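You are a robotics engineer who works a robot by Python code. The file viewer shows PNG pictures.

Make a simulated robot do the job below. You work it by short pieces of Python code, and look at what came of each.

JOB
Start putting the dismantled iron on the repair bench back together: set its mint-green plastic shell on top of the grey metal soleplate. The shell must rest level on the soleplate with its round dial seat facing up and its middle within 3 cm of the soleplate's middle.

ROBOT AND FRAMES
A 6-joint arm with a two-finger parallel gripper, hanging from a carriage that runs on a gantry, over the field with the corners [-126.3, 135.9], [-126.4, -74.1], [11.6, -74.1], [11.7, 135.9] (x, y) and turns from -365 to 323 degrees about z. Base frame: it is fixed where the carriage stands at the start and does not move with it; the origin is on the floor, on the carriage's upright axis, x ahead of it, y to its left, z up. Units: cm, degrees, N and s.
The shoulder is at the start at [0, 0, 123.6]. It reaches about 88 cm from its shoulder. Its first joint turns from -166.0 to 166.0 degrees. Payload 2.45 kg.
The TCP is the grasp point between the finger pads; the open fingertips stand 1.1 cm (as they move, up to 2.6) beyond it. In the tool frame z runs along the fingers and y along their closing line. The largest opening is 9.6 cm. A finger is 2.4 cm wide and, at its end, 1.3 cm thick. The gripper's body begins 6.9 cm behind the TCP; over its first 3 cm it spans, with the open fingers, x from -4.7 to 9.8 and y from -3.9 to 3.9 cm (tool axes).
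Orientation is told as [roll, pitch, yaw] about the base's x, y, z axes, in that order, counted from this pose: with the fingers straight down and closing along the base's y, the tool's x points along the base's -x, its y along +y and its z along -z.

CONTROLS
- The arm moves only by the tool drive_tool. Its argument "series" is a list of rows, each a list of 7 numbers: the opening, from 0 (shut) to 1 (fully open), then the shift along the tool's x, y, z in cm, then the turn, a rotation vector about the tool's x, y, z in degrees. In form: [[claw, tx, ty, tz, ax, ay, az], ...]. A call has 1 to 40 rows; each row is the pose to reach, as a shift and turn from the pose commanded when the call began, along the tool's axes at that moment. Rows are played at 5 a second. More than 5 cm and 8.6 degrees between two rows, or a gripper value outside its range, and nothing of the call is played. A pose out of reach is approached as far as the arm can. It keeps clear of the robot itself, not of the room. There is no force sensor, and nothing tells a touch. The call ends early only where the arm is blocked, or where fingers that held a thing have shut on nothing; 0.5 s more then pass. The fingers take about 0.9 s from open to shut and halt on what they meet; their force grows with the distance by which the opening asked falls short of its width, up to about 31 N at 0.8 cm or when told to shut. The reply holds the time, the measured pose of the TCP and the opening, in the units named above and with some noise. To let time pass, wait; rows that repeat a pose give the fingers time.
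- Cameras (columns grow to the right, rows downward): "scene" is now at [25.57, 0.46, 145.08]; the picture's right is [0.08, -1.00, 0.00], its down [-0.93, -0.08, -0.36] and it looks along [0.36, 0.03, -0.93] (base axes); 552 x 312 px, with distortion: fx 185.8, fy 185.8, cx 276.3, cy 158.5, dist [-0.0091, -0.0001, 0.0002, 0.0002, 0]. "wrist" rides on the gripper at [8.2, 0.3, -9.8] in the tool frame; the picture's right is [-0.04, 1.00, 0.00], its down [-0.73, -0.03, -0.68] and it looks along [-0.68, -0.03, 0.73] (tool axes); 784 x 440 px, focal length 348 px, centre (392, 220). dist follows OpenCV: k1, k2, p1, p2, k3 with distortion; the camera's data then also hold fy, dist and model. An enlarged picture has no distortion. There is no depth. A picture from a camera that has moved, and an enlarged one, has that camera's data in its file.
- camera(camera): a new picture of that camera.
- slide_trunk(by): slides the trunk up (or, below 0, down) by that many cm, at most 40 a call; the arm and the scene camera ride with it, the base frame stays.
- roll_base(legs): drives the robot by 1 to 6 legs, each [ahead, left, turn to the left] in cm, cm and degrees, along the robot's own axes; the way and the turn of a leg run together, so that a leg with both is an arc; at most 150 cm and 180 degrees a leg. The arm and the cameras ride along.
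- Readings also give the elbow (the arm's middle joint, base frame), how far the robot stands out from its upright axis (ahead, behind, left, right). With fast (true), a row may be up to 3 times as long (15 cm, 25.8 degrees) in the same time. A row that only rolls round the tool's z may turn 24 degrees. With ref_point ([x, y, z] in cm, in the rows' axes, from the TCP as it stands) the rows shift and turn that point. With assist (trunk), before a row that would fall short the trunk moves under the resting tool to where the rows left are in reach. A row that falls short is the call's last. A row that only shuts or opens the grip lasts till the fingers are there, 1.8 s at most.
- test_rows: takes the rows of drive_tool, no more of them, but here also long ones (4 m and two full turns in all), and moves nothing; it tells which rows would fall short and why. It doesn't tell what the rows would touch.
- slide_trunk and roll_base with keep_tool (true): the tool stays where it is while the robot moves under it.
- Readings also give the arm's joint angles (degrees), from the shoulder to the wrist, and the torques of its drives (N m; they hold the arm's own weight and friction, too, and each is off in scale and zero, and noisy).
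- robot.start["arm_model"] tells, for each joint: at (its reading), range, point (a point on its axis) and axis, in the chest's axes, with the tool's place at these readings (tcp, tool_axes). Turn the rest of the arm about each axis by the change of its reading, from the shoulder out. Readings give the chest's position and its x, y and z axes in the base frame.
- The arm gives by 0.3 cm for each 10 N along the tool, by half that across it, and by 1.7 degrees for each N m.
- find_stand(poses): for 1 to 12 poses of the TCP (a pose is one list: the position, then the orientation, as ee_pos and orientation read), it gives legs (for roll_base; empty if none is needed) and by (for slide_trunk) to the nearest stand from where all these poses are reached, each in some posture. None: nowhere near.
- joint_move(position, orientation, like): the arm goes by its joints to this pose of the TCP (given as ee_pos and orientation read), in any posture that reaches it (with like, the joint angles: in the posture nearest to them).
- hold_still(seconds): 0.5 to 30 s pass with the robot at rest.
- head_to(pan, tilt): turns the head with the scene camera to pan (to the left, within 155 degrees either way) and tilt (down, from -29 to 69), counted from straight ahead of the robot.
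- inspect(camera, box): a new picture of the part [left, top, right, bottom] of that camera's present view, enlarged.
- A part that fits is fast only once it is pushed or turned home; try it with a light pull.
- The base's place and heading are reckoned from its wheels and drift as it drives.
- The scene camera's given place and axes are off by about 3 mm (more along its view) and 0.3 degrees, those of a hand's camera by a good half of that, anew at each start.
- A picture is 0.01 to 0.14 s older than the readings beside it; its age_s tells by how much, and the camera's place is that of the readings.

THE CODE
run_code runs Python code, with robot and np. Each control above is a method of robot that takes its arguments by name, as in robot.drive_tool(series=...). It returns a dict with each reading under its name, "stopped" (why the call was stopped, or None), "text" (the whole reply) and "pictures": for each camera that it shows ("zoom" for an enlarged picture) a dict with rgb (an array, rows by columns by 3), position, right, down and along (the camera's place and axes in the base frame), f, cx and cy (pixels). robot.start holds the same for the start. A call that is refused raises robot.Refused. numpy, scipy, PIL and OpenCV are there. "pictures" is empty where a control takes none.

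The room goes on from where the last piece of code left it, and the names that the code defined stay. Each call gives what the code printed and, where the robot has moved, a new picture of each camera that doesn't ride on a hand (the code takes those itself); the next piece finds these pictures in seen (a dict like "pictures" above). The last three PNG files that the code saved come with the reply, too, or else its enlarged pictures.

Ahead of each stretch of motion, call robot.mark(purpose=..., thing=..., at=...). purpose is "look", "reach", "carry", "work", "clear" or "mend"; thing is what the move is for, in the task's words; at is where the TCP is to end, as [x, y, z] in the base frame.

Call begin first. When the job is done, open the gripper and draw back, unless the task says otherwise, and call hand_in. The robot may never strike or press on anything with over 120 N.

Request:
begin()

```text
The code runs in /workdir/runs/start0.
time: 0.0
ee_pos: [30.59, -33.88, 79.08]
orientation: [0.0, 0.0, 0.0]
gripper_width: 9.6
joint angles: [48.0, 21.8, 0.0, 92.3, 0.0, -114.1, -48.0]
joint torques: [-0.11, 19.34, -1.78, 9.03, 0.01, 0.35, 0.17]
elbow: [10.99, -12.51, 92.19]
trunk travel left (down, up): [-27.0, 33.2]
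robot x, y, heading: [-0.08, 0.42, 0.2]
stands out: [35.9, 9.7, 11.5, 41.0]
chest position: [0.08, -0.02, 123.55]
chest axes: [[1.0, 0.0, 0.0], [0.0, 1.0, 0.0], [0.0, 0.0, 1.0]]
head pan, tilt: [4.7, 68.8]
at 0 s; pictures: scene
```

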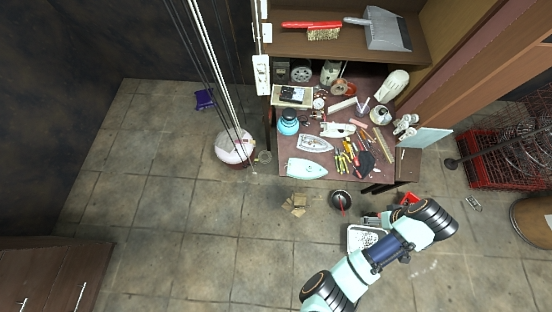

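```python
print(robot.start.keys())
print(robot.start['arm_model'])
r=robot.inspect(camera="scene", box=[260,100,400,200])
z=r['pictures']['zoom']
print({k:v for k,v in z.items() if k!='rgb'}, z['rgb'].shape)
r2=robot.inspect(camera="scene", box=[275,125,355,187])
z2=r2['pictures']['zoom']
print({k:v for k,v in z2.items() if k!='rgb'}, z2['rgb'].shape)
w=robot.camera(camera="wrist")
from PIL import Image
Image.fromarray(z['rgb']).save('a.png');Image.fromarray(z2['rgb']).save('b.png');Image.fromarray(w['pictures']['wrist']['rgb']).save('c.png')
```

```text
dict_keys(['stopped', 'text', 'time', 'ee_pos', 'orientation', 'gripper_width', 'joint angles', 'joint torques', 'elbow', 'trunk travel left (down, up)', 'robot x, y, heading', 'stands out', 'chest position', 'chest axes', 'head pan, tilt', 'pictures', 'arm_model'])
{'at': [48.03, 21.83, 0.0, 92.29, 0.0, -114.12, -48.03], 'range': [[-164.0, 164.0], [-66.0, 124.0], [0.0, 0.0], [2.0, 147.0], [-164.0, 164.0], [-115.0, 55.0], [-172.0, 172.0]], 'point': [[0.0, 0.0, 10.09], [0.0, 0.0, 0.0], [2.64, -2.94, -9.86], [11.07, -12.3, -31.5], [18.0, -20.01, -30.86], [30.62, -34.04, -22.41], [30.62, -34.04, -29.41]], 'axis': [[0.0, 0.0, -1.0], [-0.7435, -0.6688, 0.0], [0.0, 0.0, 0.0], [-0.7435, -0.6688, 0.0], [0.6104, -0.6786, 0.4086], [-0.7435, -0.6688, 0.0], [0.0, 0.0, -1.0]], 'slides': [False, False, False, False, False, False, False], 'tcp': [30.62, -34.04, -44.57], 'tool_axes': [[-1.0, 0.0, 0.0], [0.0, 1.0, 0.0], [0.0, 0.0, -1.0]]}
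{'position': array([ 25.57,   0.46, 145.08]), 'right': array([ 0.082 , -0.9966,  0.    ]), 'down': array([-0.9289, -0.0764, -0.3624]), 'along': array([ 0.3611,  0.0297, -0.932 ]), 'f': 581.9, 'cx': 106.9, 'cy': 184.0, 'age_s': 0.025} (315, 552, 3)
{'position': array([ 25.57,   0.46, 145.08]), 'right': array([ 0.082 , -0.9966,  0.    ]), 'down': array([-0.9289, -0.0764, -0.3624]), 'along': array([ 0.3611,  0.0297, -0.932 ]), 'f': 941.9, 'cx': 79.4, 'cy': 169.8, 'age_s': 0.025} (315, 552, 3)
at 0 s; pictures: a.png, b.png, c.png
```

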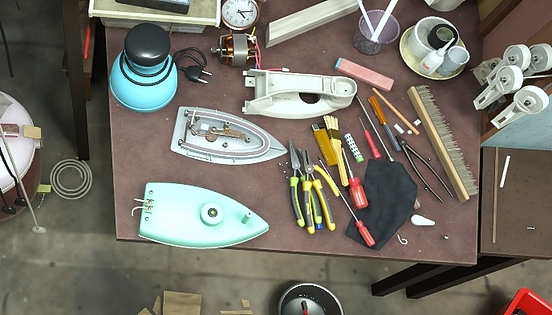

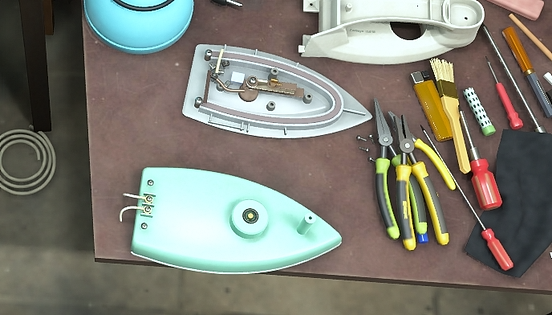

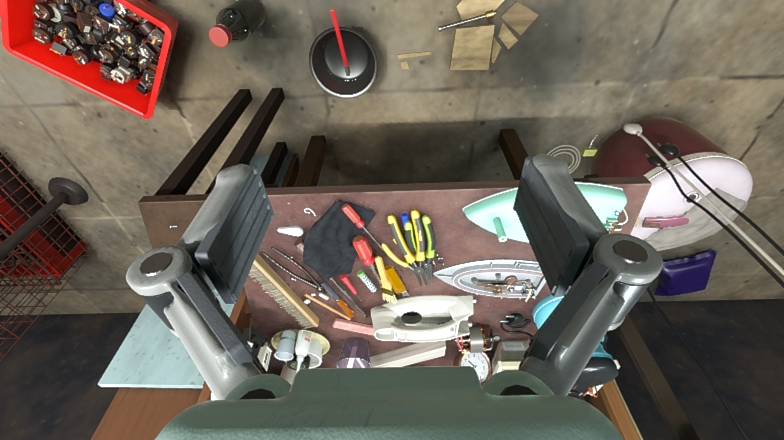

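```python
def cam(p): return {k:v for k,v in p.items() if k!='rgb'}
def zoom(c,box,name=None,scale=None):
    p=robot.inspect(camera=c,box=box)['pictures']['zoom']
    if name:
        im=Image.fromarray(p['rgb'])
        if scale: im=im.resize((im.width*scale,im.height*scale),Image.BICUBIC)
        im.save(name)
    print(name,cam(p),p['rgb'].shape)
    return p
s_shell=zoom('scene',[281,152,335,183],'a.png',2)
s_sole=zoom('scene',[290,128,340,157],'b.png',2)
w0=zoom('wrist',[420,170,660,310],'c.png',2)
print(cam(w['pictures']['wrist']))
```

```text
a.png {'position': array([ 25.57,   0.46, 145.08]), 'right': array([ 0.082 , -0.9966,  0.    ]), 'down': array([-0.9289, -0.0764, -0.3624]), 'along': array([ 0.3611,  0.0297, -0.932 ]), 'f': 1883.8, 'cx': -45.8, 'cy': 66.0, 'age_s': 0.025} (315, 552, 3)
b.png {'position': array([ 25.57,   0.46, 145.08]), 'right': array([ 0.082 , -0.9966,  0.    ]), 'down': array([-0.9289, -0.0764, -0.3624]), 'along': array([ 0.3611,  0.0297, -0.932 ]), 'f': 2014.1, 'cx': -144.2, 'cy': 330.7, 'age_s': 0.025} (315, 552, 3)
c.png {'position': array([ 22.31, -33.67,  88.79]), 'right': array([4.060e-02, 9.992e-01, 3.000e-04]), 'down': array([ 0.733 , -0.03  ,  0.6796]), 'along': array([ 0.679 , -0.0274, -0.7336]), 'f': 1093.5, 'cx': -73.1, 'cy': 157.1, 'age_s': 0.03} (440, 784, 3)
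{'position': array([ 22.31, -33.67,  88.79]), 'right': array([4.060e-02, 9.992e-01, 3.000e-04]), 'down': array([ 0.733 , -0.03  ,  0.6796]), 'along': array([ 0.679 , -0.0274, -0.7336]), 'f': 347.9, 'cx': 392.0, 'cy': 220.0, 'age_s': 0.03}
at 0 s; pictures: a.png, b.png, c.png
```

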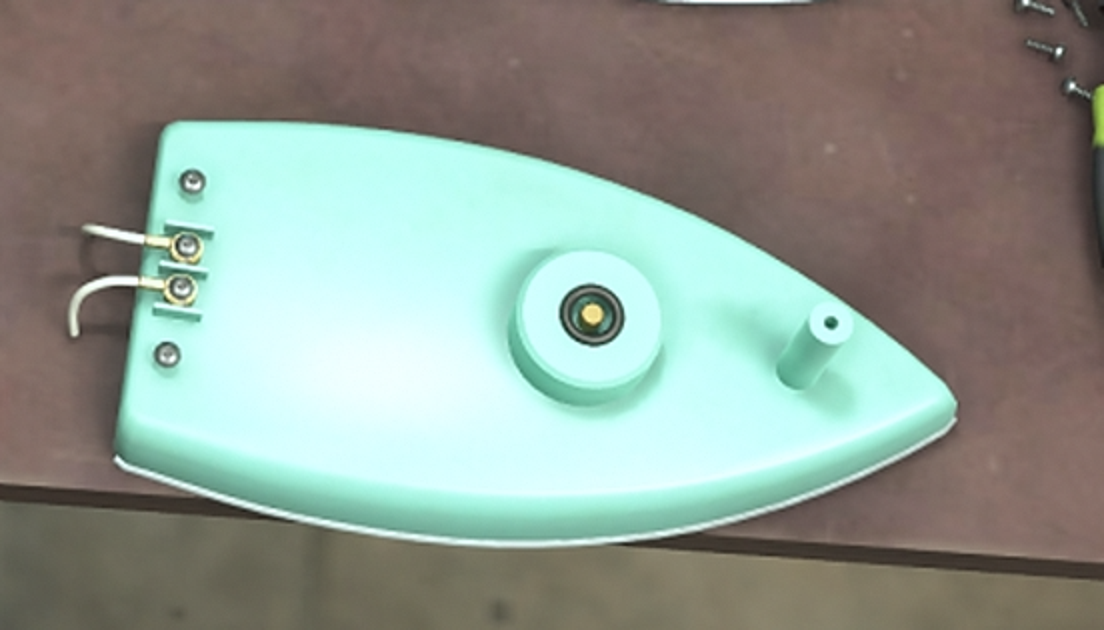

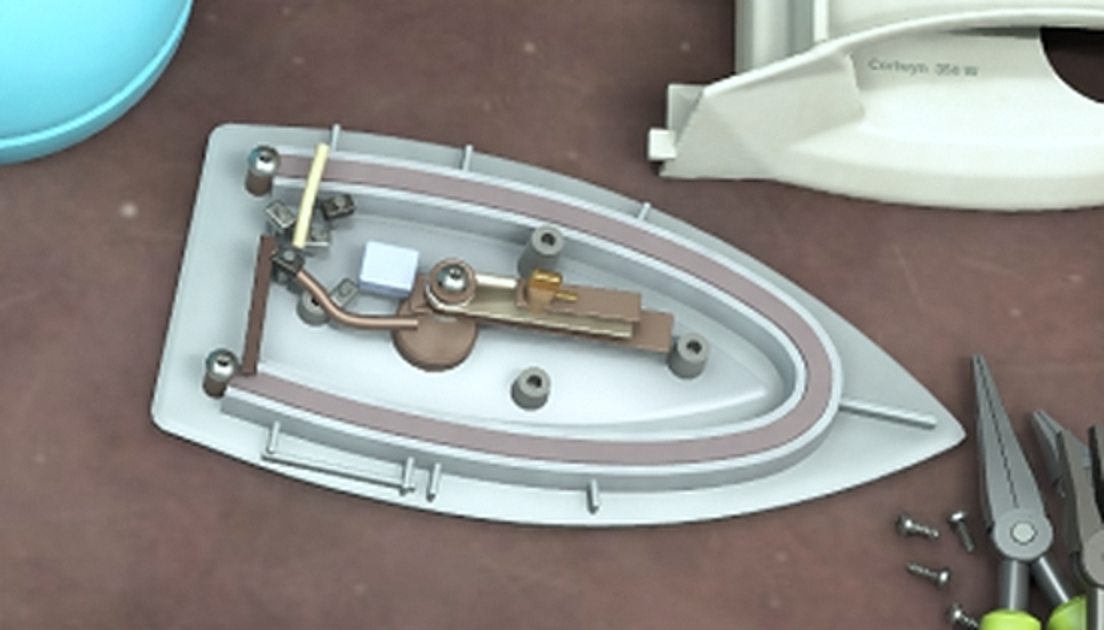

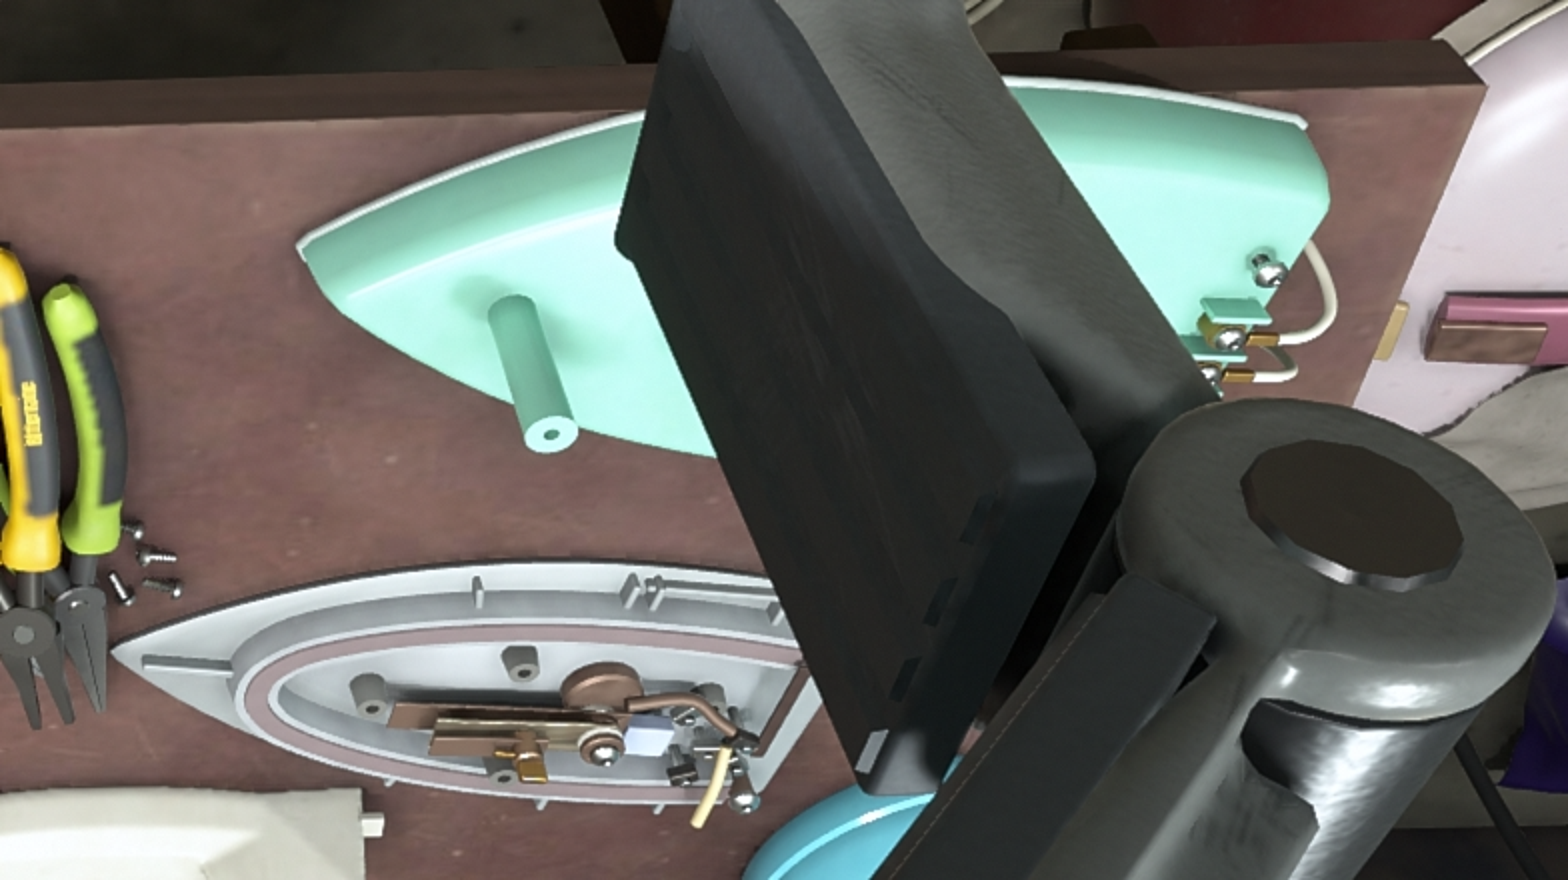

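```python
def ray(p,u,v,s=2):
    u=(u+0.5)/s-0.5; v=(v+0.5)/s-0.5
    d=np.array(p['along'])+np.array(p['right'])*(u-p['cx'])/p['f']+np.array(p['down'])*(v-p['cy'])/p['f']
    return np.array(p['position'],float), d/np.linalg.norm(d)
def tri(*rays):
    A=np.zeros((3,3));b=np.zeros(3)
    for o,d in rays:
        M=np.eye(3)-np.outer(d,d);A+=M;b+=M@o
    X=np.linalg.solve(A,b)
    return X,[float(np.linalg.norm(np.cross(X-o,d))) for o,d in rays]
def onz(r,z):
    o,d=r; return o+d*(z-o[2])/d[2]
def proj(p,X,s=2):
    d=np.array(X)-np.array(p['position'])
    zz=d@p['along']
    return (np.array([d@p['right']/zz*p['f']+p['cx'], d@p['down']/zz*p['f']+p['cy']])+0.5)*s-0.5
np.set_printoptions(precision=2,suppress=True)
pairs={'post top':(s_shell,(831,323),(552,434)),
'shell tip rim':(s_shell,(956,422),(299,247)),
'shell rear near rim':(s_shell,(116,460),(1305,123)),
'screw near':(s_shell,(167,354),(1271,273)),
'term near':(s_shell,(181,288),(1230,339)),
'sole tip':(s_sole,(965,435),(112,652)),
'boss front':(s_sole,(694,346),(374,709)),
'boss near':(s_sole,(535,381),(524,671)),
'boss far':(s_sole,(548,240),(502,776)),
'therm screw':(s_sole,(452,277),(603,754)),
'far term':(s_sole,(264,159),(745,801)),
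'brass':(s_sole,(546,277),(533,776)),
'plier pivot':(s_sole,(1023,532),(23,635)),
'speck':(s_shell,(830,149),(391,460)),
'speck2':(s_shell,(995,462),(256,208)),
}
for k,(p,a,b) in pairs.items():
    print(k,*tri(ray(p,*a),ray(w0,*b)))
```

```text
post top [ 56.92 -19.99  55.88] [0.023302178416055502, 0.023302178416066376]
shell tip rim [ 56.51 -24.6   49.99] [0.02692910149506893, 0.026929101495075936]
shell rear near rim [53.58 -2.64 50.21] [0.04562605475071587, 0.04562605475069937]
screw near [55.77 -3.69 52.71] [0.042011229360649896, 0.04201122936065343]
term near [57.56 -3.96 52.89] [0.006051261552382842, 0.006051261552378654]
sole tip [ 71.36 -28.35  50.05] [0.0485405317353861, 0.048540531735389546]
boss front [ 72.73 -21.08  51.24] [0.022246499407460395, 0.022246499407465477]
boss near [ 71.52 -17.05  50.98] [0.016407672452415856, 0.01640767245240586]
boss far [ 75.19 -17.22  51.84] [0.05637969484453084, 0.05637969484452153]
therm screw [ 73.75 -14.71  52.19] [0.06612074757932436, 0.06612074757933933]
far term [77.09 -9.83 51.6 ] [0.04754109414091438, 0.047541094140916375]
brass [ 73.46 -16.93  53.09] [0.04038686877858655, 0.04038686877858657]
plier pivot [ 68.9  -30.29  50.73] [0.8480989787504513, 0.8480989787504586]
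speck [ 64.07 -21.43  49.79] [0.024040010639858247, 0.024040010639844032]
speck2 [ 55.58 -25.66  49.66] [0.05892783064425559, 0.05892783064425299]
at 0 s; pictures: none, as the robot has not moved
```

```python
import cv2
def ortho(p,z,xr,yr,res=40,name=None,grid=True):
    # image: right = -y, down = -x
    ys=np.arange(yr[1],yr[0],-1/res); xs=np.arange(xr[1],xr[0],-1/res)
    Y,X=np.meshgrid(ys,xs)
    D=np.stack([X,Y,np.full_like(X,z)],-1)-np.array(p['position'])
    zz=D@p['along']
    u=(D@p['right'])/zz*p['f']+p['cx']; v=(D@p['down'])/zz*p['f']+p['cy']
    im=cv2.remap(np.ascontiguousarray(p['rgb']),u.astype(np.float32),v.astype(np.float32),cv2.INTER_CUBIC)
    if grid:
        for x in range(int(np.ceil(xr[0])),int(xr[1])+1):
            for y in range(int(np.ceil(yr[0])),int(yr[1])+1):
                c=(int((yr[1]-y)*res),int((xr[1]-x)*res))
                cv2.circle(im,c,2 if x%5==0 and y%5==0 else 1,(255,0,0),-1)
                if x%5==0 and y%5==0: cv2.putText(im,f"{x},{y}",c,0,0.45,(255,255,0),1)
    if name: Image.fromarray(im).save(name)
    return im
for n,pt,zz in [('tip',(957,418),50.0),('rear near',(116,460),50.0),('rear far top',(170,124),52.0),('screw far',(192,182),52.7),('screw near',(167,354),52.7),('t1',(187,245),52.9),('t2',(181,288),52.9),('post base',(799,370),52.3)]:
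    print(n,onz(ray(s_shell,*pt),zz))
for zz in [52.3,53,53.5,54,54.5]:
    print(zz,'dial top c',onz(ray(s_shell,590,318),zz),'l',onz(ray(s_shell,519,318),zz),'r',onz(ray(s_shell,661,318),zz),'base c',onz(ray(s_shell,580,336),zz))
for n,pt in [('tip',(965,435)),('rear near',(150,425)),('rear far',(214,124)),('near side',(560,525)),('far side',(560,171))]:
    print(n,onz(ray(s_sole,*pt),50.0))
both=zoom('scene',[275,128,345,184])
ortho(both,50.0,(48,82),(-32,2),30,'a.png');
env=zoom('scene',[230,0,460,200],'b.png',2)
```

```text
tip [ 56.64 -24.64  50.  ]
rear near [53.68 -2.67 50.  ]
rear far top [62.44 -3.46 52.  ]
screw far [60.58 -4.09 52.7 ]
screw near [55.81 -3.71 52.7 ]
t1 [58.75 -4.05 52.9 ]
t2 [57.57 -3.96 52.9 ]
post base [ 56.85 -20.    52.3 ]
52.3 dial top c [ 57.82 -14.6   52.3 ] l [ 57.67 -12.77  52.3 ] r [ 57.97 -16.44  52.3 ] base c [ 57.31 -14.35  52.3 ]
53 dial top c [ 57.58 -14.49  53.  ] l [ 57.43 -12.67  53.  ] r [ 57.73 -16.31  53.  ] base c [ 57.07 -14.24  53.  ]
53.5 dial top c [ 57.41 -14.41  53.5 ] l [ 57.26 -12.6   53.5 ] r [ 57.55 -16.22  53.5 ] base c [ 56.9  -14.16  53.5 ]
54 dial top c [ 57.23 -14.33  54.  ] l [ 57.08 -12.53  54.  ] r [ 57.38 -16.13  54.  ] base c [ 56.73 -14.08  54.  ]
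54.5 dial top c [ 57.06 -14.25  54.5 ] l [ 56.91 -12.46  54.5 ] r [ 57.21 -16.04  54.5 ] base c [ 56.56 -14.    54.5 ]
tip [ 71.35 -28.32  50.  ]
rear near [69.9  -7.28 50.  ]
rear far [78.87 -8.61 50.  ]
near side [ 67.95 -17.89  50.  ]
far side [ 78.21 -17.83  50.  ]
None {'position': array([ 25.57,   0.46, 145.08]), 'right': array([ 0.08, -1.  ,  0.  ]), 'down': array([-0.93, -0.08, -0.36]), 'along': array([ 0.36,  0.03, -0.93]), 'f': 1043.1, 'cx': 86.5, 'cy': 171.3, 'age_s': 0.025} (315, 552, 3)
b.png {'position': array([ 25.57,   0.46, 145.08]), 'right': array([ 0.08, -1.  ,  0.  ]), 'down': array([-0.93, -0.08, -0.36]), 'along': array([ 0.36,  0.03, -0.93]), 'f': 287.9, 'cx': 167.5, 'cy': 249.7, 'age_s': 0.025} (315, 552, 3)
at 0 s; pictures: a.png, b.png
```

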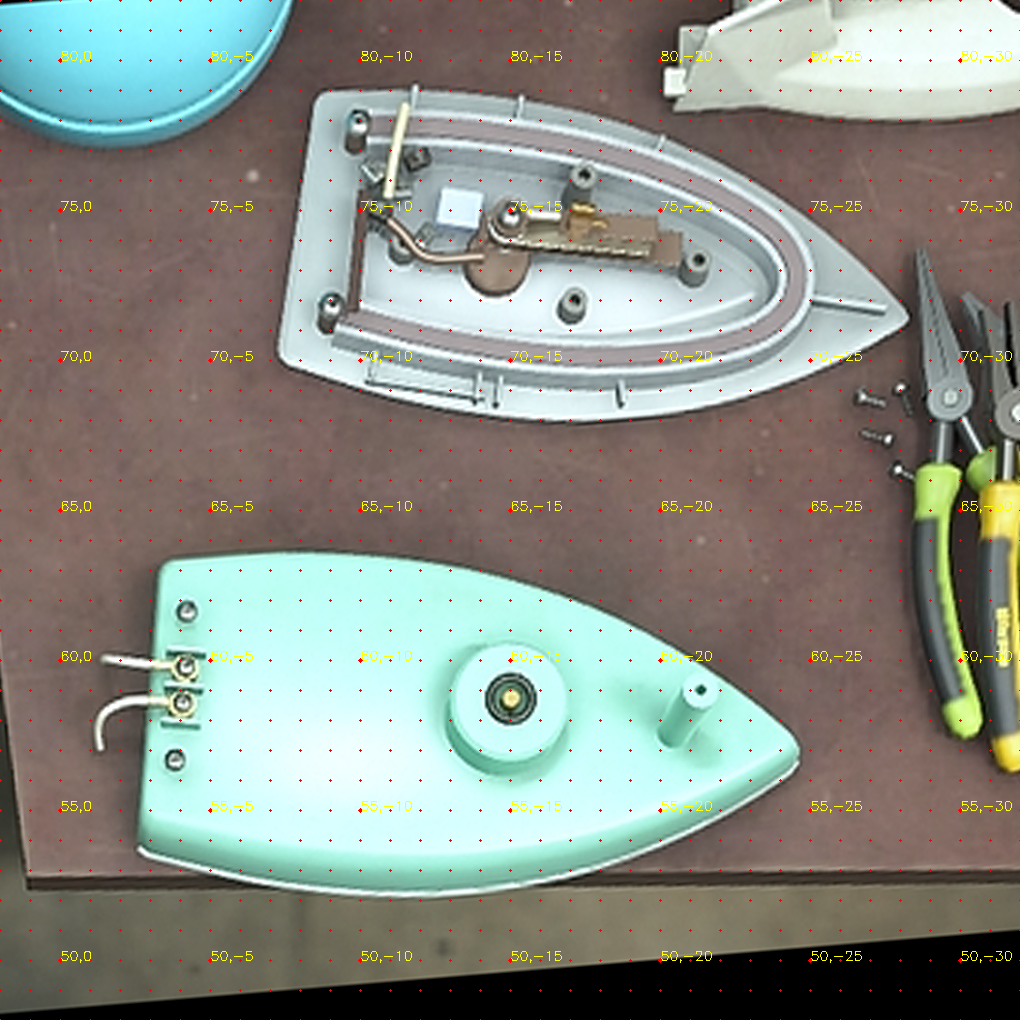

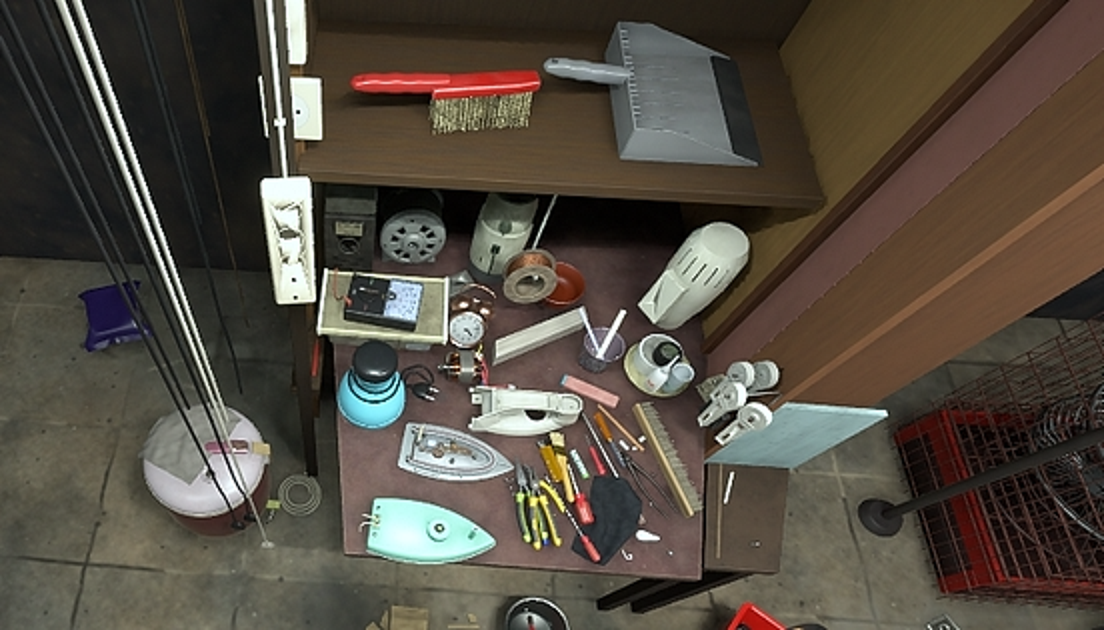

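```python
for pitch in [0,-8,-15,-20]:
    poses=[[57.36,-14.37,55,0,pitch,-4.6],[57.36,-14.37,62,0,pitch,-4.6],[72.8,-18.7,62,0,pitch,-8.5],[72.8,-18.7,55,0,pitch,-8.5]]
    try:
        r=robot.find_stand(poses=poses); print(pitch,r['text'])
    except Exception as e: print(pitch,e)
S0=robot.start['pictures']['scene']; W0=w['pictures']['wrist']
print(cam(S0))
for n,a,b in [('cord end',(254,173),(632,128)),('board corner',(453,130),(99,385)),('side table',(419,181),(139,201)),('table corner',(279,175),(650,183))]:
    print(n,*tri(ray(S0,*a,1),ray(W0,*b,1)))
fl=zoom('wrist',[110,140,350,320],'a.png')
fr=zoom('wrist',[450,140,690,320],'b.png')
```

```text
0 legs: None
by: None
-8 legs: None
by: None
-15 legs: [[11.34, -14.99, 0.0]]
by: -20.0
-20 legs: [[11.34, -14.99, 0.0]]
by: -20.0
{'position': array([ 25.57,   0.46, 145.08]), 'right': array([ 0.08, -1.  ,  0.  ]), 'down': array([-0.93, -0.08, -0.36]), 'along': array([ 0.36,  0.03, -0.93]), 'f': 185.8, 'cx': 276.3, 'cy': 158.5, 'fy': 185.8, 'dist': array([-0.01, -0.  ,  0.  ,  0.  ,  0.  ]), 'model': 'radial', 'age_s': 0.025}
cord end [63.09 19.69 16.08] [0.07905101973563376, 0.07905101973564274]
board corner [ 78.34 -82.76  65.38] [0.6550082015573935, 0.6550082015573909]
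side table [ 57.84 -77.17  43.84] [0.2928337602551852, 0.2928337602552271]
table corner [53.25  1.34 49.41] [0.08951285838273537, 0.08951285838271789]
a.png {'position': array([ 22.31, -33.67,  88.79]), 'right': array([0.04, 1.  , 0.  ]), 'down': array([ 0.73, -0.03,  0.68]), 'along': array([ 0.68, -0.03, -0.73]), 'f': 850.5, 'cx': 788.0, 'cy': 195.6, 'age_s': 0.03} (440, 784, 3)
b.png {'position': array([ 22.31, -33.67,  88.79]), 'right': array([0.04, 1.  , 0.  ]), 'down': array([ 0.73, -0.03,  0.68]), 'along': array([ 0.68, -0.03, -0.73]), 'f': 850.5, 'cx': -43.1, 'cy': 195.6, 'age_s': 0.03} (440, 784, 3)
at 0 s; pictures: scene, a.png, b.png
```

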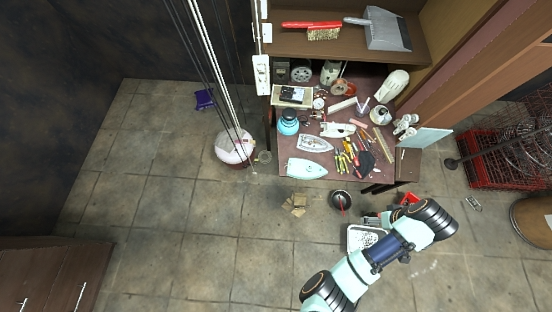

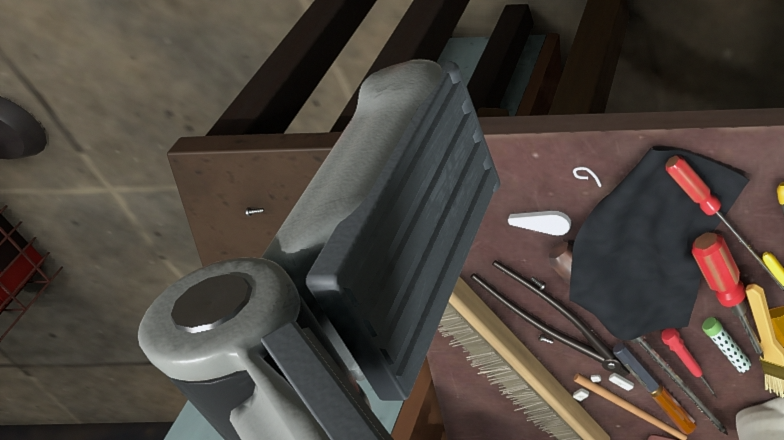

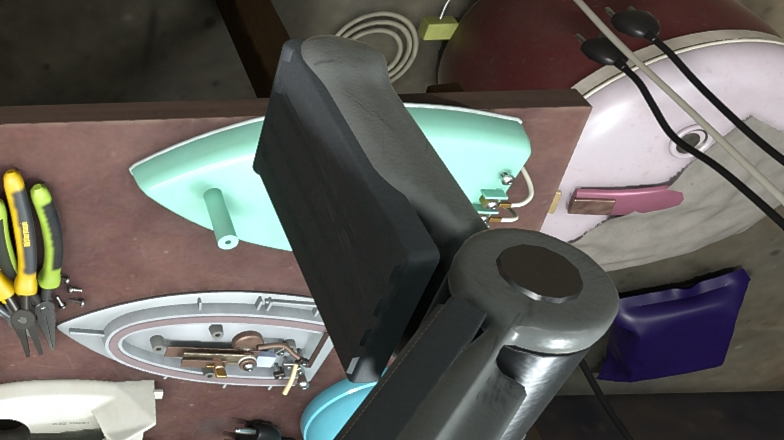

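```python
th=np.radians(35)
V=np.array([[np.sin(th),-(1-np.cos(th))],[1-np.cos(th),np.sin(th)]])/th
v=np.linalg.solve(V,[11.2,-16.5]); print(v)
robot.mark(purpose="reach",thing="mint-green plastic shell",at=[57.0,-14.5,55.0])
r=robot.roll_base(legs=[[float(v[0]),float(v[1]),35]])
print(r['text'])
W1=robot.camera(camera='wrist')['pictures']['wrist']
Image.fromarray(W1['rgb']).save('a.png'); print(cam(W1))
```

```text
[  5.81 -19.4 ]
time: 2.2
ee_pos: [55.83, -26.49, 79.03]
orientation: [0.0, 0.0, 35.3]
gripper_width: 9.6
joint angles: [48.0, 21.8, 0.0, 92.3, 0.0, -114.1, -48.0]
joint torques: [-0.32, 19.08, -1.64, 9.63, 0.09, 0.39, 0.18]
elbow: [27.58, -20.15, 91.93]
trunk travel left (down, up): [-27.0, 33.2]
robot x, y, heading: [11.11, -16.51, 35.5]
stands out: [35.9, 9.7, 11.5, 41.0]
chest position: [11.27, -16.46, 123.59]
chest axes: [[0.8162, 0.5778, 0.0], [-0.5778, 0.8162, 0.0002], [0.0001, -0.0001, 1.0]]
head pan, tilt: [4.7, 68.8]
{'position': array([ 49.09, -31.06,  88.8 ]), 'right': array([-0.54,  0.84,  0.  ]), 'down': array([0.62, 0.4 , 0.68]), 'along': array([ 0.57,  0.37, -0.74]), 'f': 347.9, 'cx': 392.0, 'cy': 220.0, 'age_s': 0.038}
at 2 s; pictures: scene, a.png
```

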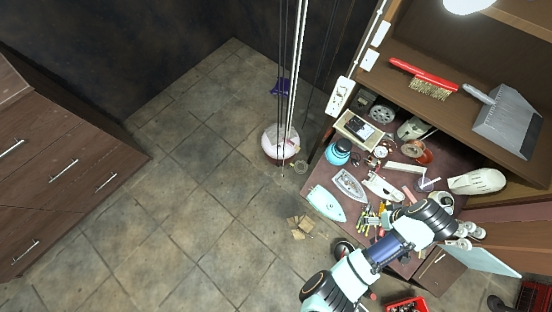

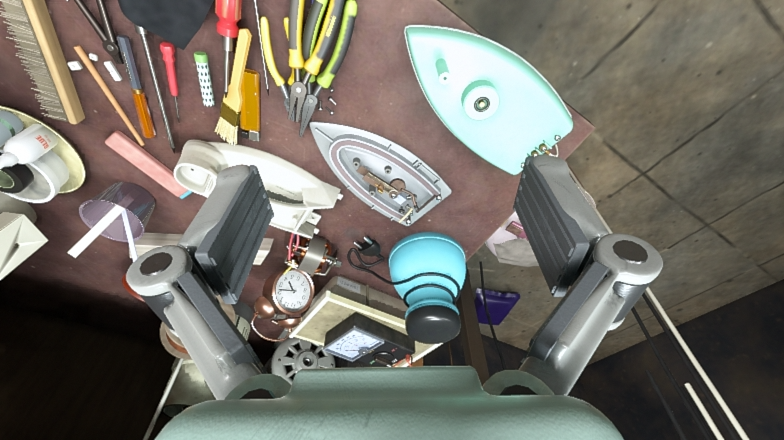

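```python
w1_shell=zoom('wrist',[395,15,585,185],'a.png',2)
w1_sole=zoom('wrist',[300,112,462,235],'b.png',2)
s1=zoom('scene',[300,165,375,228],'c.png',2)
```

```text
a.png {'position': array([ 49.09, -31.06,  88.8 ]), 'right': array([-0.54,  0.84,  0.  ]), 'down': array([0.62, 0.4 , 0.68]), 'along': array([ 0.57,  0.37, -0.74]), 'f': 900.5, 'cx': 138.4, 'cy': 530.6, 'age_s': 0.038} (440, 784, 3)
b.png {'position': array([ 49.09, -31.06,  88.8 ]), 'right': array([-0.54,  0.84,  0.  ]), 'down': array([0.62, 0.4 , 0.68]), 'along': array([ 0.57,  0.37, -0.74]), 'f': 1244.6, 'cx': 431.3, 'cy': 386.3, 'age_s': 0.038} (440, 784, 3)
c.png {'position': array([ 31.83,  -1.3 , 145.08]), 'right': array([ 0.64, -0.77, -0.  ]), 'down': array([-0.71, -0.6 , -0.36]), 'along': array([ 0.28,  0.23, -0.93]), 'f': 924.4, 'cx': -29.2, 'cy': -32.5, 'age_s': 0.033} (315, 552, 3)
at 2 s; pictures: a.png, b.png, c.png
```

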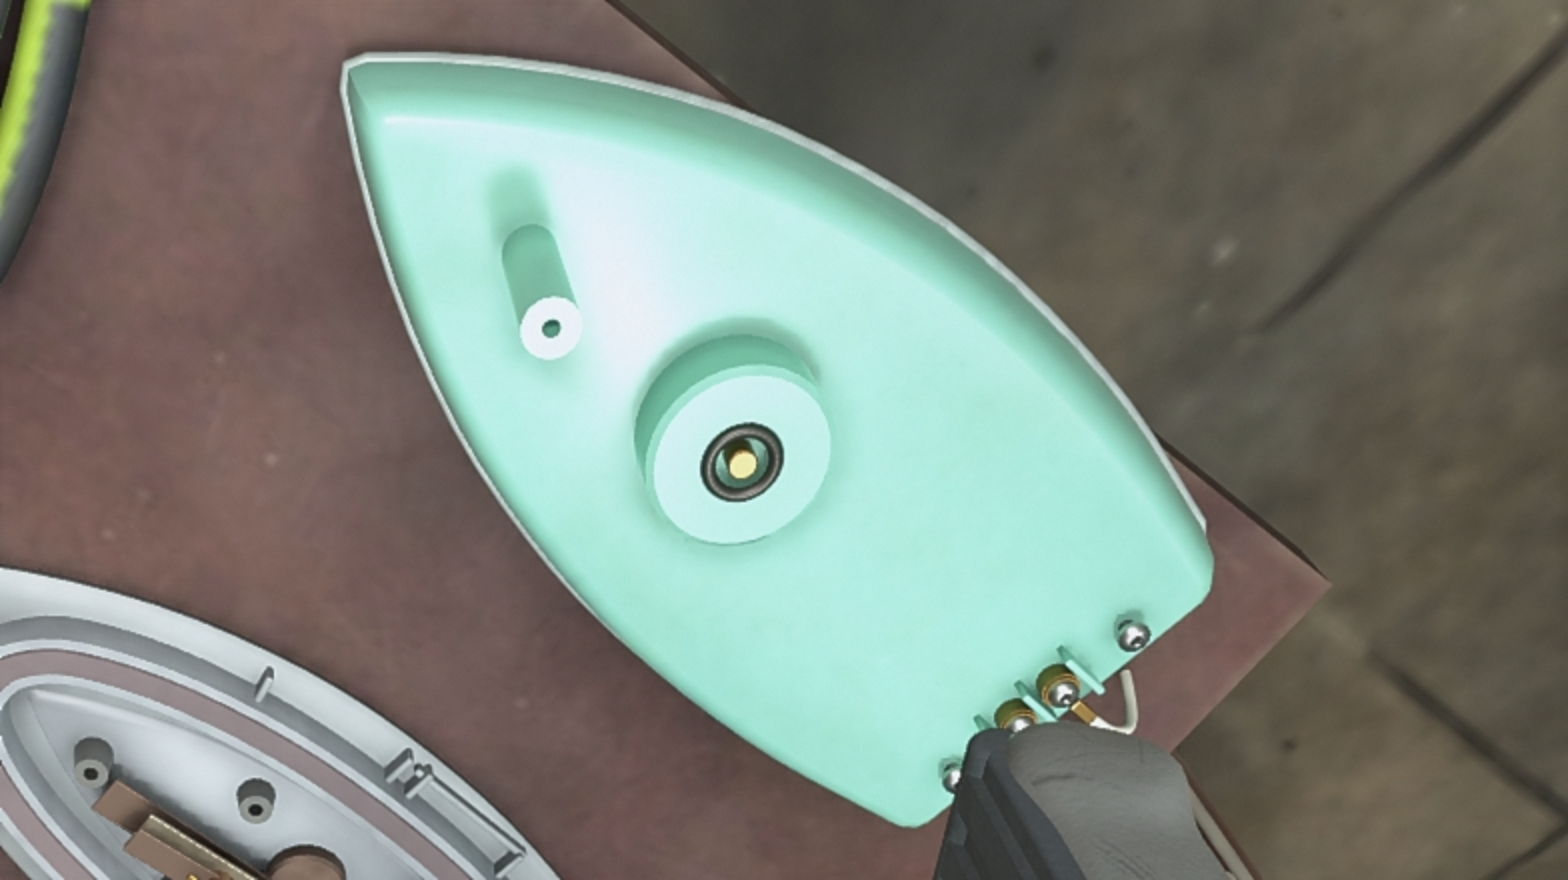

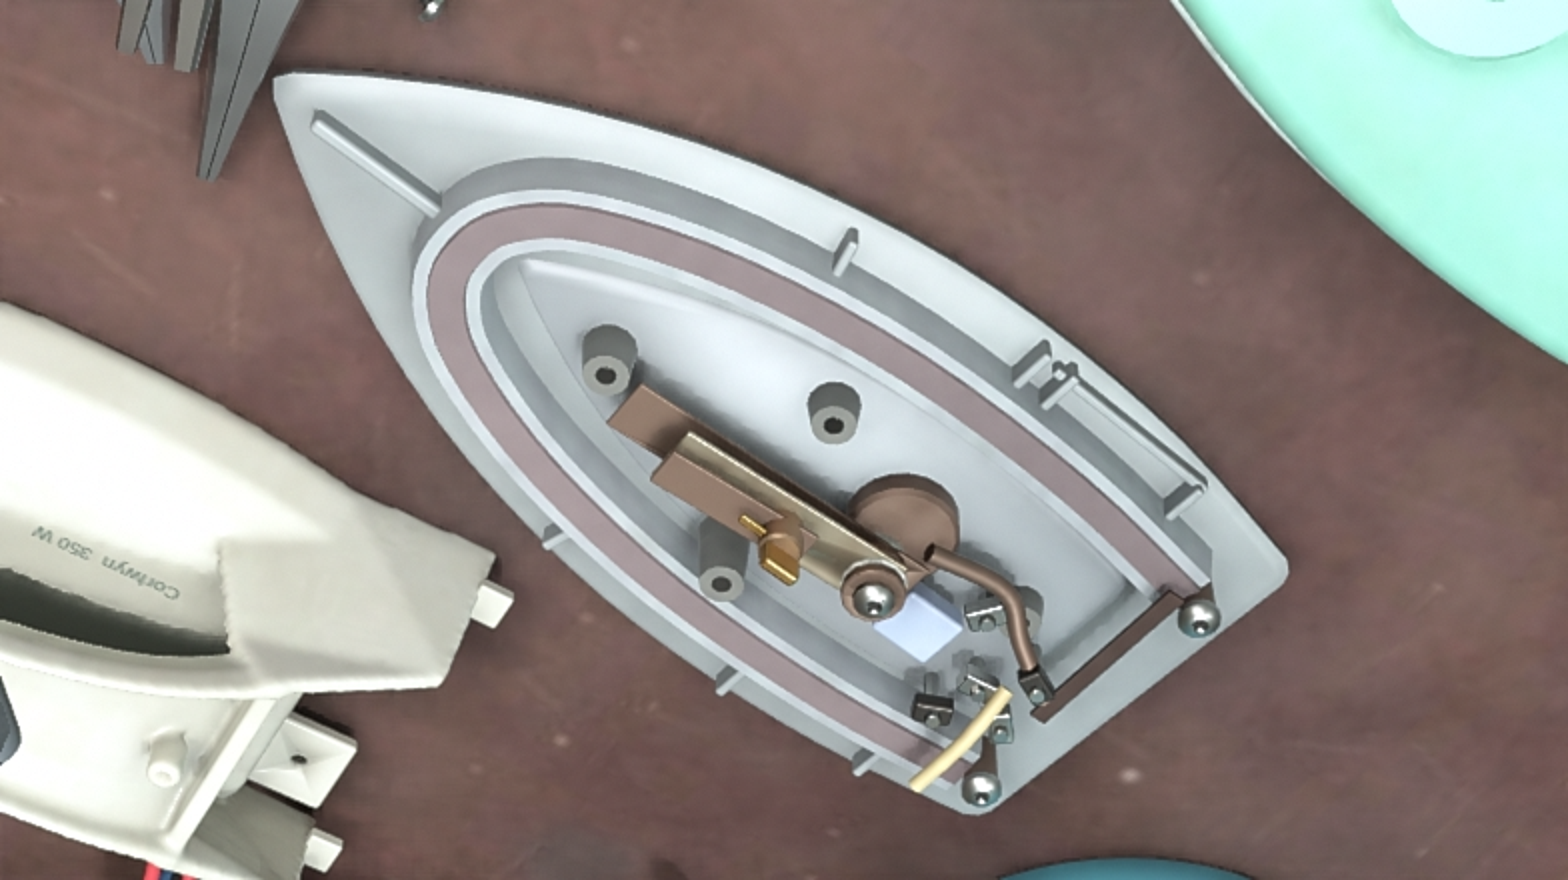

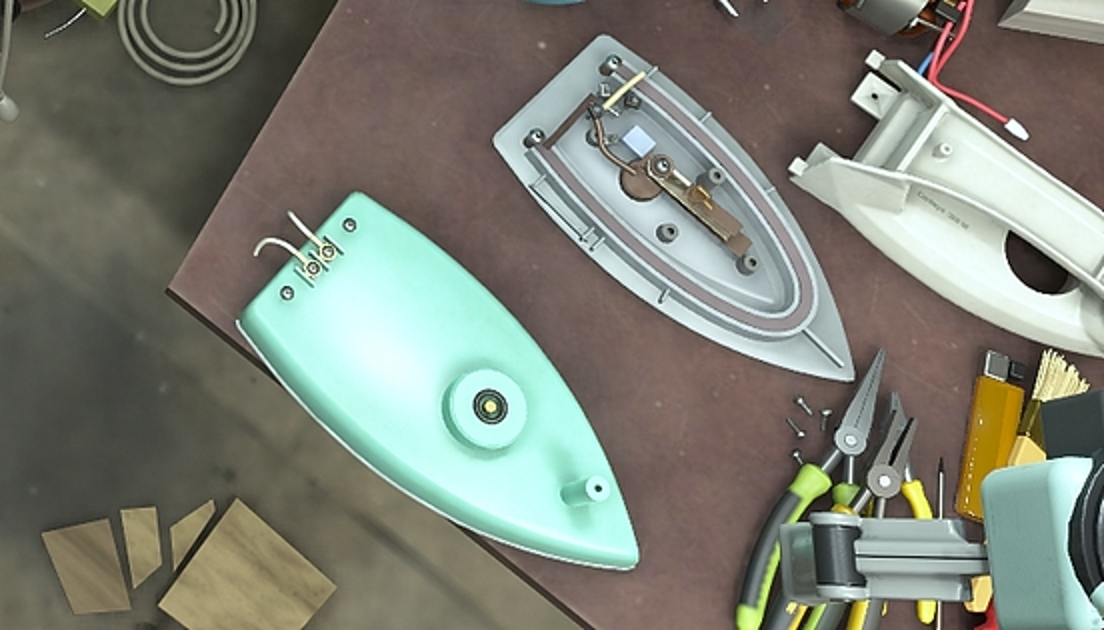

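```python
P={'post top':(w1_shell,(551,328),(598,488)),
'dial pin':(w1_shell,(743,464),(490,406)),
'dial top':(w1_shell,(741,459),(489,405)),
'shell tip':(w1_shell,(346,60),(636,567)),
'screw near':(w1_shell,(1135,637),(287,293)),
'screw far':(w1_shell,(956,778),(349,225)),
'term near':(w1_shell,(1064,694),(313,268)),
'sole tip':(w1_sole,(275,78),(852,379)),
'sole rn':(w1_sole,(1290,570),(494,141)),
'sole rf':(w1_sole,(978,815),(604,35)),
'boss front':(w1_sole,(605,375),(751,263)),
'boss near':(w1_sole,(833,424),(669,232)),
'boss far':(w1_sole,(721,584),(717,175)),
'therm screw':(w1_sole,(874,600),(663,164)),
'far term':(w1_sole,(982,792),(614,62)),
'near term':(w1_sole,(1201,621),(536,136)),
'speck':(w1_sole,(1130,776),(542,45)),
'wire end':(w1_sole,(918,786),(642,74)),
}
for k,(p,a,b) in P.items():
    print(k,*tri(ray(p,*a),ray(s1,*b)))
print('wrist-wrist')
for k,a in [('post top',(552,434)),('screw near',(1271,273)),('sole tip',(112,652)),('boss front',(374,709)),('boss near',(524,671))]:
    print(k,*tri(ray(P[k][0],*P[k][1]),ray(w0,*a)))
# dial cylinder overlay
c=tri(ray(w1_shell,741,459),ray(s1,489,405))[0]
im=np.array(Image.fromarray(w1_shell['rgb']).resize((1568,880),Image.BICUBIC))
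for dz,col in [(0,(255,0,0)),(-1.0,(0,0,255)),(-1.4,(255,0,255))]:
    for a in np.radians(np.arange(0,360,8)):
        q=proj(w1_shell,c+[1.82*np.cos(a),1.82*np.sin(a),dz]); cv2.circle(im,tuple(np.round(q).astype(int)),1,col,-1)
Image.fromarray(im[300:580,600:880]).resize((840,840)).save('a.png')
```

```text
post top [ 56.89 -20.05  55.51] [0.09555957321157416, 0.09555957321155531]
dial pin [ 57.34 -14.39  53.54] [0.07654824159472913, 0.07654824159474292]
dial top [ 57.38 -14.37  53.28] [0.11449302835756063, 0.11449302835756946]
shell tip [ 56.46 -24.73  49.71] [0.19715918783069275, 0.19715918783068445]
screw near [55.75 -3.68 52.49] [0.04024511373419548, 0.04024511373418017]
screw far [60.63 -4.06 52.28] [0.022815153439438834, 0.022815153439431884]
term near [57.59 -3.94 52.59] [0.031368601833439334, 0.03136860183344662]
sole tip [ 71.76 -28.48  48.81] [0.0048771486004699745, 0.004877148600484184]
sole rn [70.   -7.39 49.86] [0.018412744280650047, 0.01841274428063942]
sole rf [78.88 -8.68 49.74] [0.04247246264872435, 0.042472462648712704]
boss front [ 72.96 -21.11  50.41] [0.0479700884596372, 0.0479700884596154]
boss near [ 71.64 -17.02  50.36] [0.037601434073529484, 0.03760143407348339]
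boss far [ 75.39 -17.18  51.29] [0.020915617524053704, 0.020915617524041162]
therm screw [ 73.91 -14.67  51.64] [0.0006823942621464646, 0.0006823942621467616]
far term [77.24 -9.79 51.15] [0.02994116577492708, 0.02994116577495248]
near term [71.15 -8.85 51.19] [0.026766289332379716, 0.026766289332394794]
speck [76.38 -6.43 49.45] [0.03964407111645648, 0.03964407111644357]
wire end [ 77.42 -11.25  51.63] [0.05720580561655095, 0.057205805616561224]
wrist-wrist
post top [ 56.65 -20.17  56.1 ] [0.09223380050076928, 0.092233800500771]
screw near [55.67 -3.8  52.74] [0.07107381962692016, 0.07107381962692176]
sole tip [ 70.76 -28.53  50.56] [0.0703950488659095, 0.07039504886589641]
boss front [ 72.28 -21.32  51.58] [0.10541767922146837, 0.10541767922146755]
boss near [ 71.16 -17.26  51.25] [0.08472737799587331, 0.08472737799587432]
at 2 s; pictures: a.png
```

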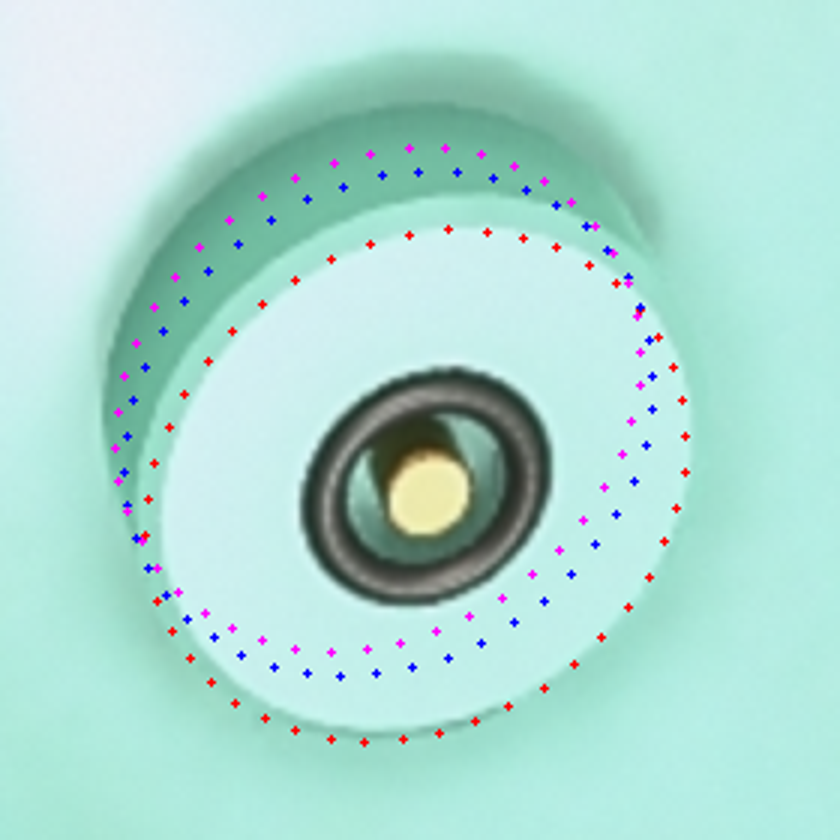

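```python
robot.mark(purpose="reach",thing="mint-green plastic shell",at=[57.0,-14.5,54.8])
r=robot.slide_trunk(by=-19)
print(r['text'])
W2=robot.camera(camera='wrist')['pictures']['wrist']
Image.fromarray(W2['rgb']).resize((1568,880),Image.BICUBIC).save('a.png'); print(cam(W2))
s2=zoom('scene',[305,148,395,222],'b.png',2)
```

```text
time: 5.0
ee_pos: [55.9, -26.52, 59.98]
orientation: [0.0, 0.0, 35.3]
gripper_width: 9.6
joint angles: [48.0, 21.8, 0.0, 92.5, 0.0, -114.2, -48.0]
joint torques: [-0.42, 18.34, -1.35, 8.73, 0.06, 0.39, 0.13]
elbow: [27.65, -20.29, 72.98]
trunk travel left (down, up): [-8.0, 52.2]
robot x, y, heading: [11.12, -16.53, 35.5]
stands out: [35.9, 9.7, 11.5, 41.0]
chest position: [11.32, -16.52, 104.56]
chest axes: [[0.816, 0.5781, 0.0], [-0.5781, 0.816, 0.0], [0.0, 0.0, 1.0]]
head pan, tilt: [4.7, 68.8]
{'position': array([ 48.94, -30.95,  69.93]), 'right': array([-0.54,  0.84, -0.  ]), 'down': array([0.62, 0.4 , 0.68]), 'along': array([ 0.57,  0.37, -0.73]), 'f': 347.9, 'cx': 392.0, 'cy': 220.0, 'age_s': 0.021}
b.png {'position': array([ 31.86,  -1.32, 126.06]), 'right': array([ 0.64, -0.77,  0.  ]), 'down': array([-0.71, -0.6 , -0.36]), 'along': array([ 0.28,  0.23, -0.93]), 'f': 786.1, 'cx': -37.0, 'cy': 44.5, 'age_s': 0.05} (315, 552, 3)
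at 5 s; pictures: scene, a.png, b.png
```

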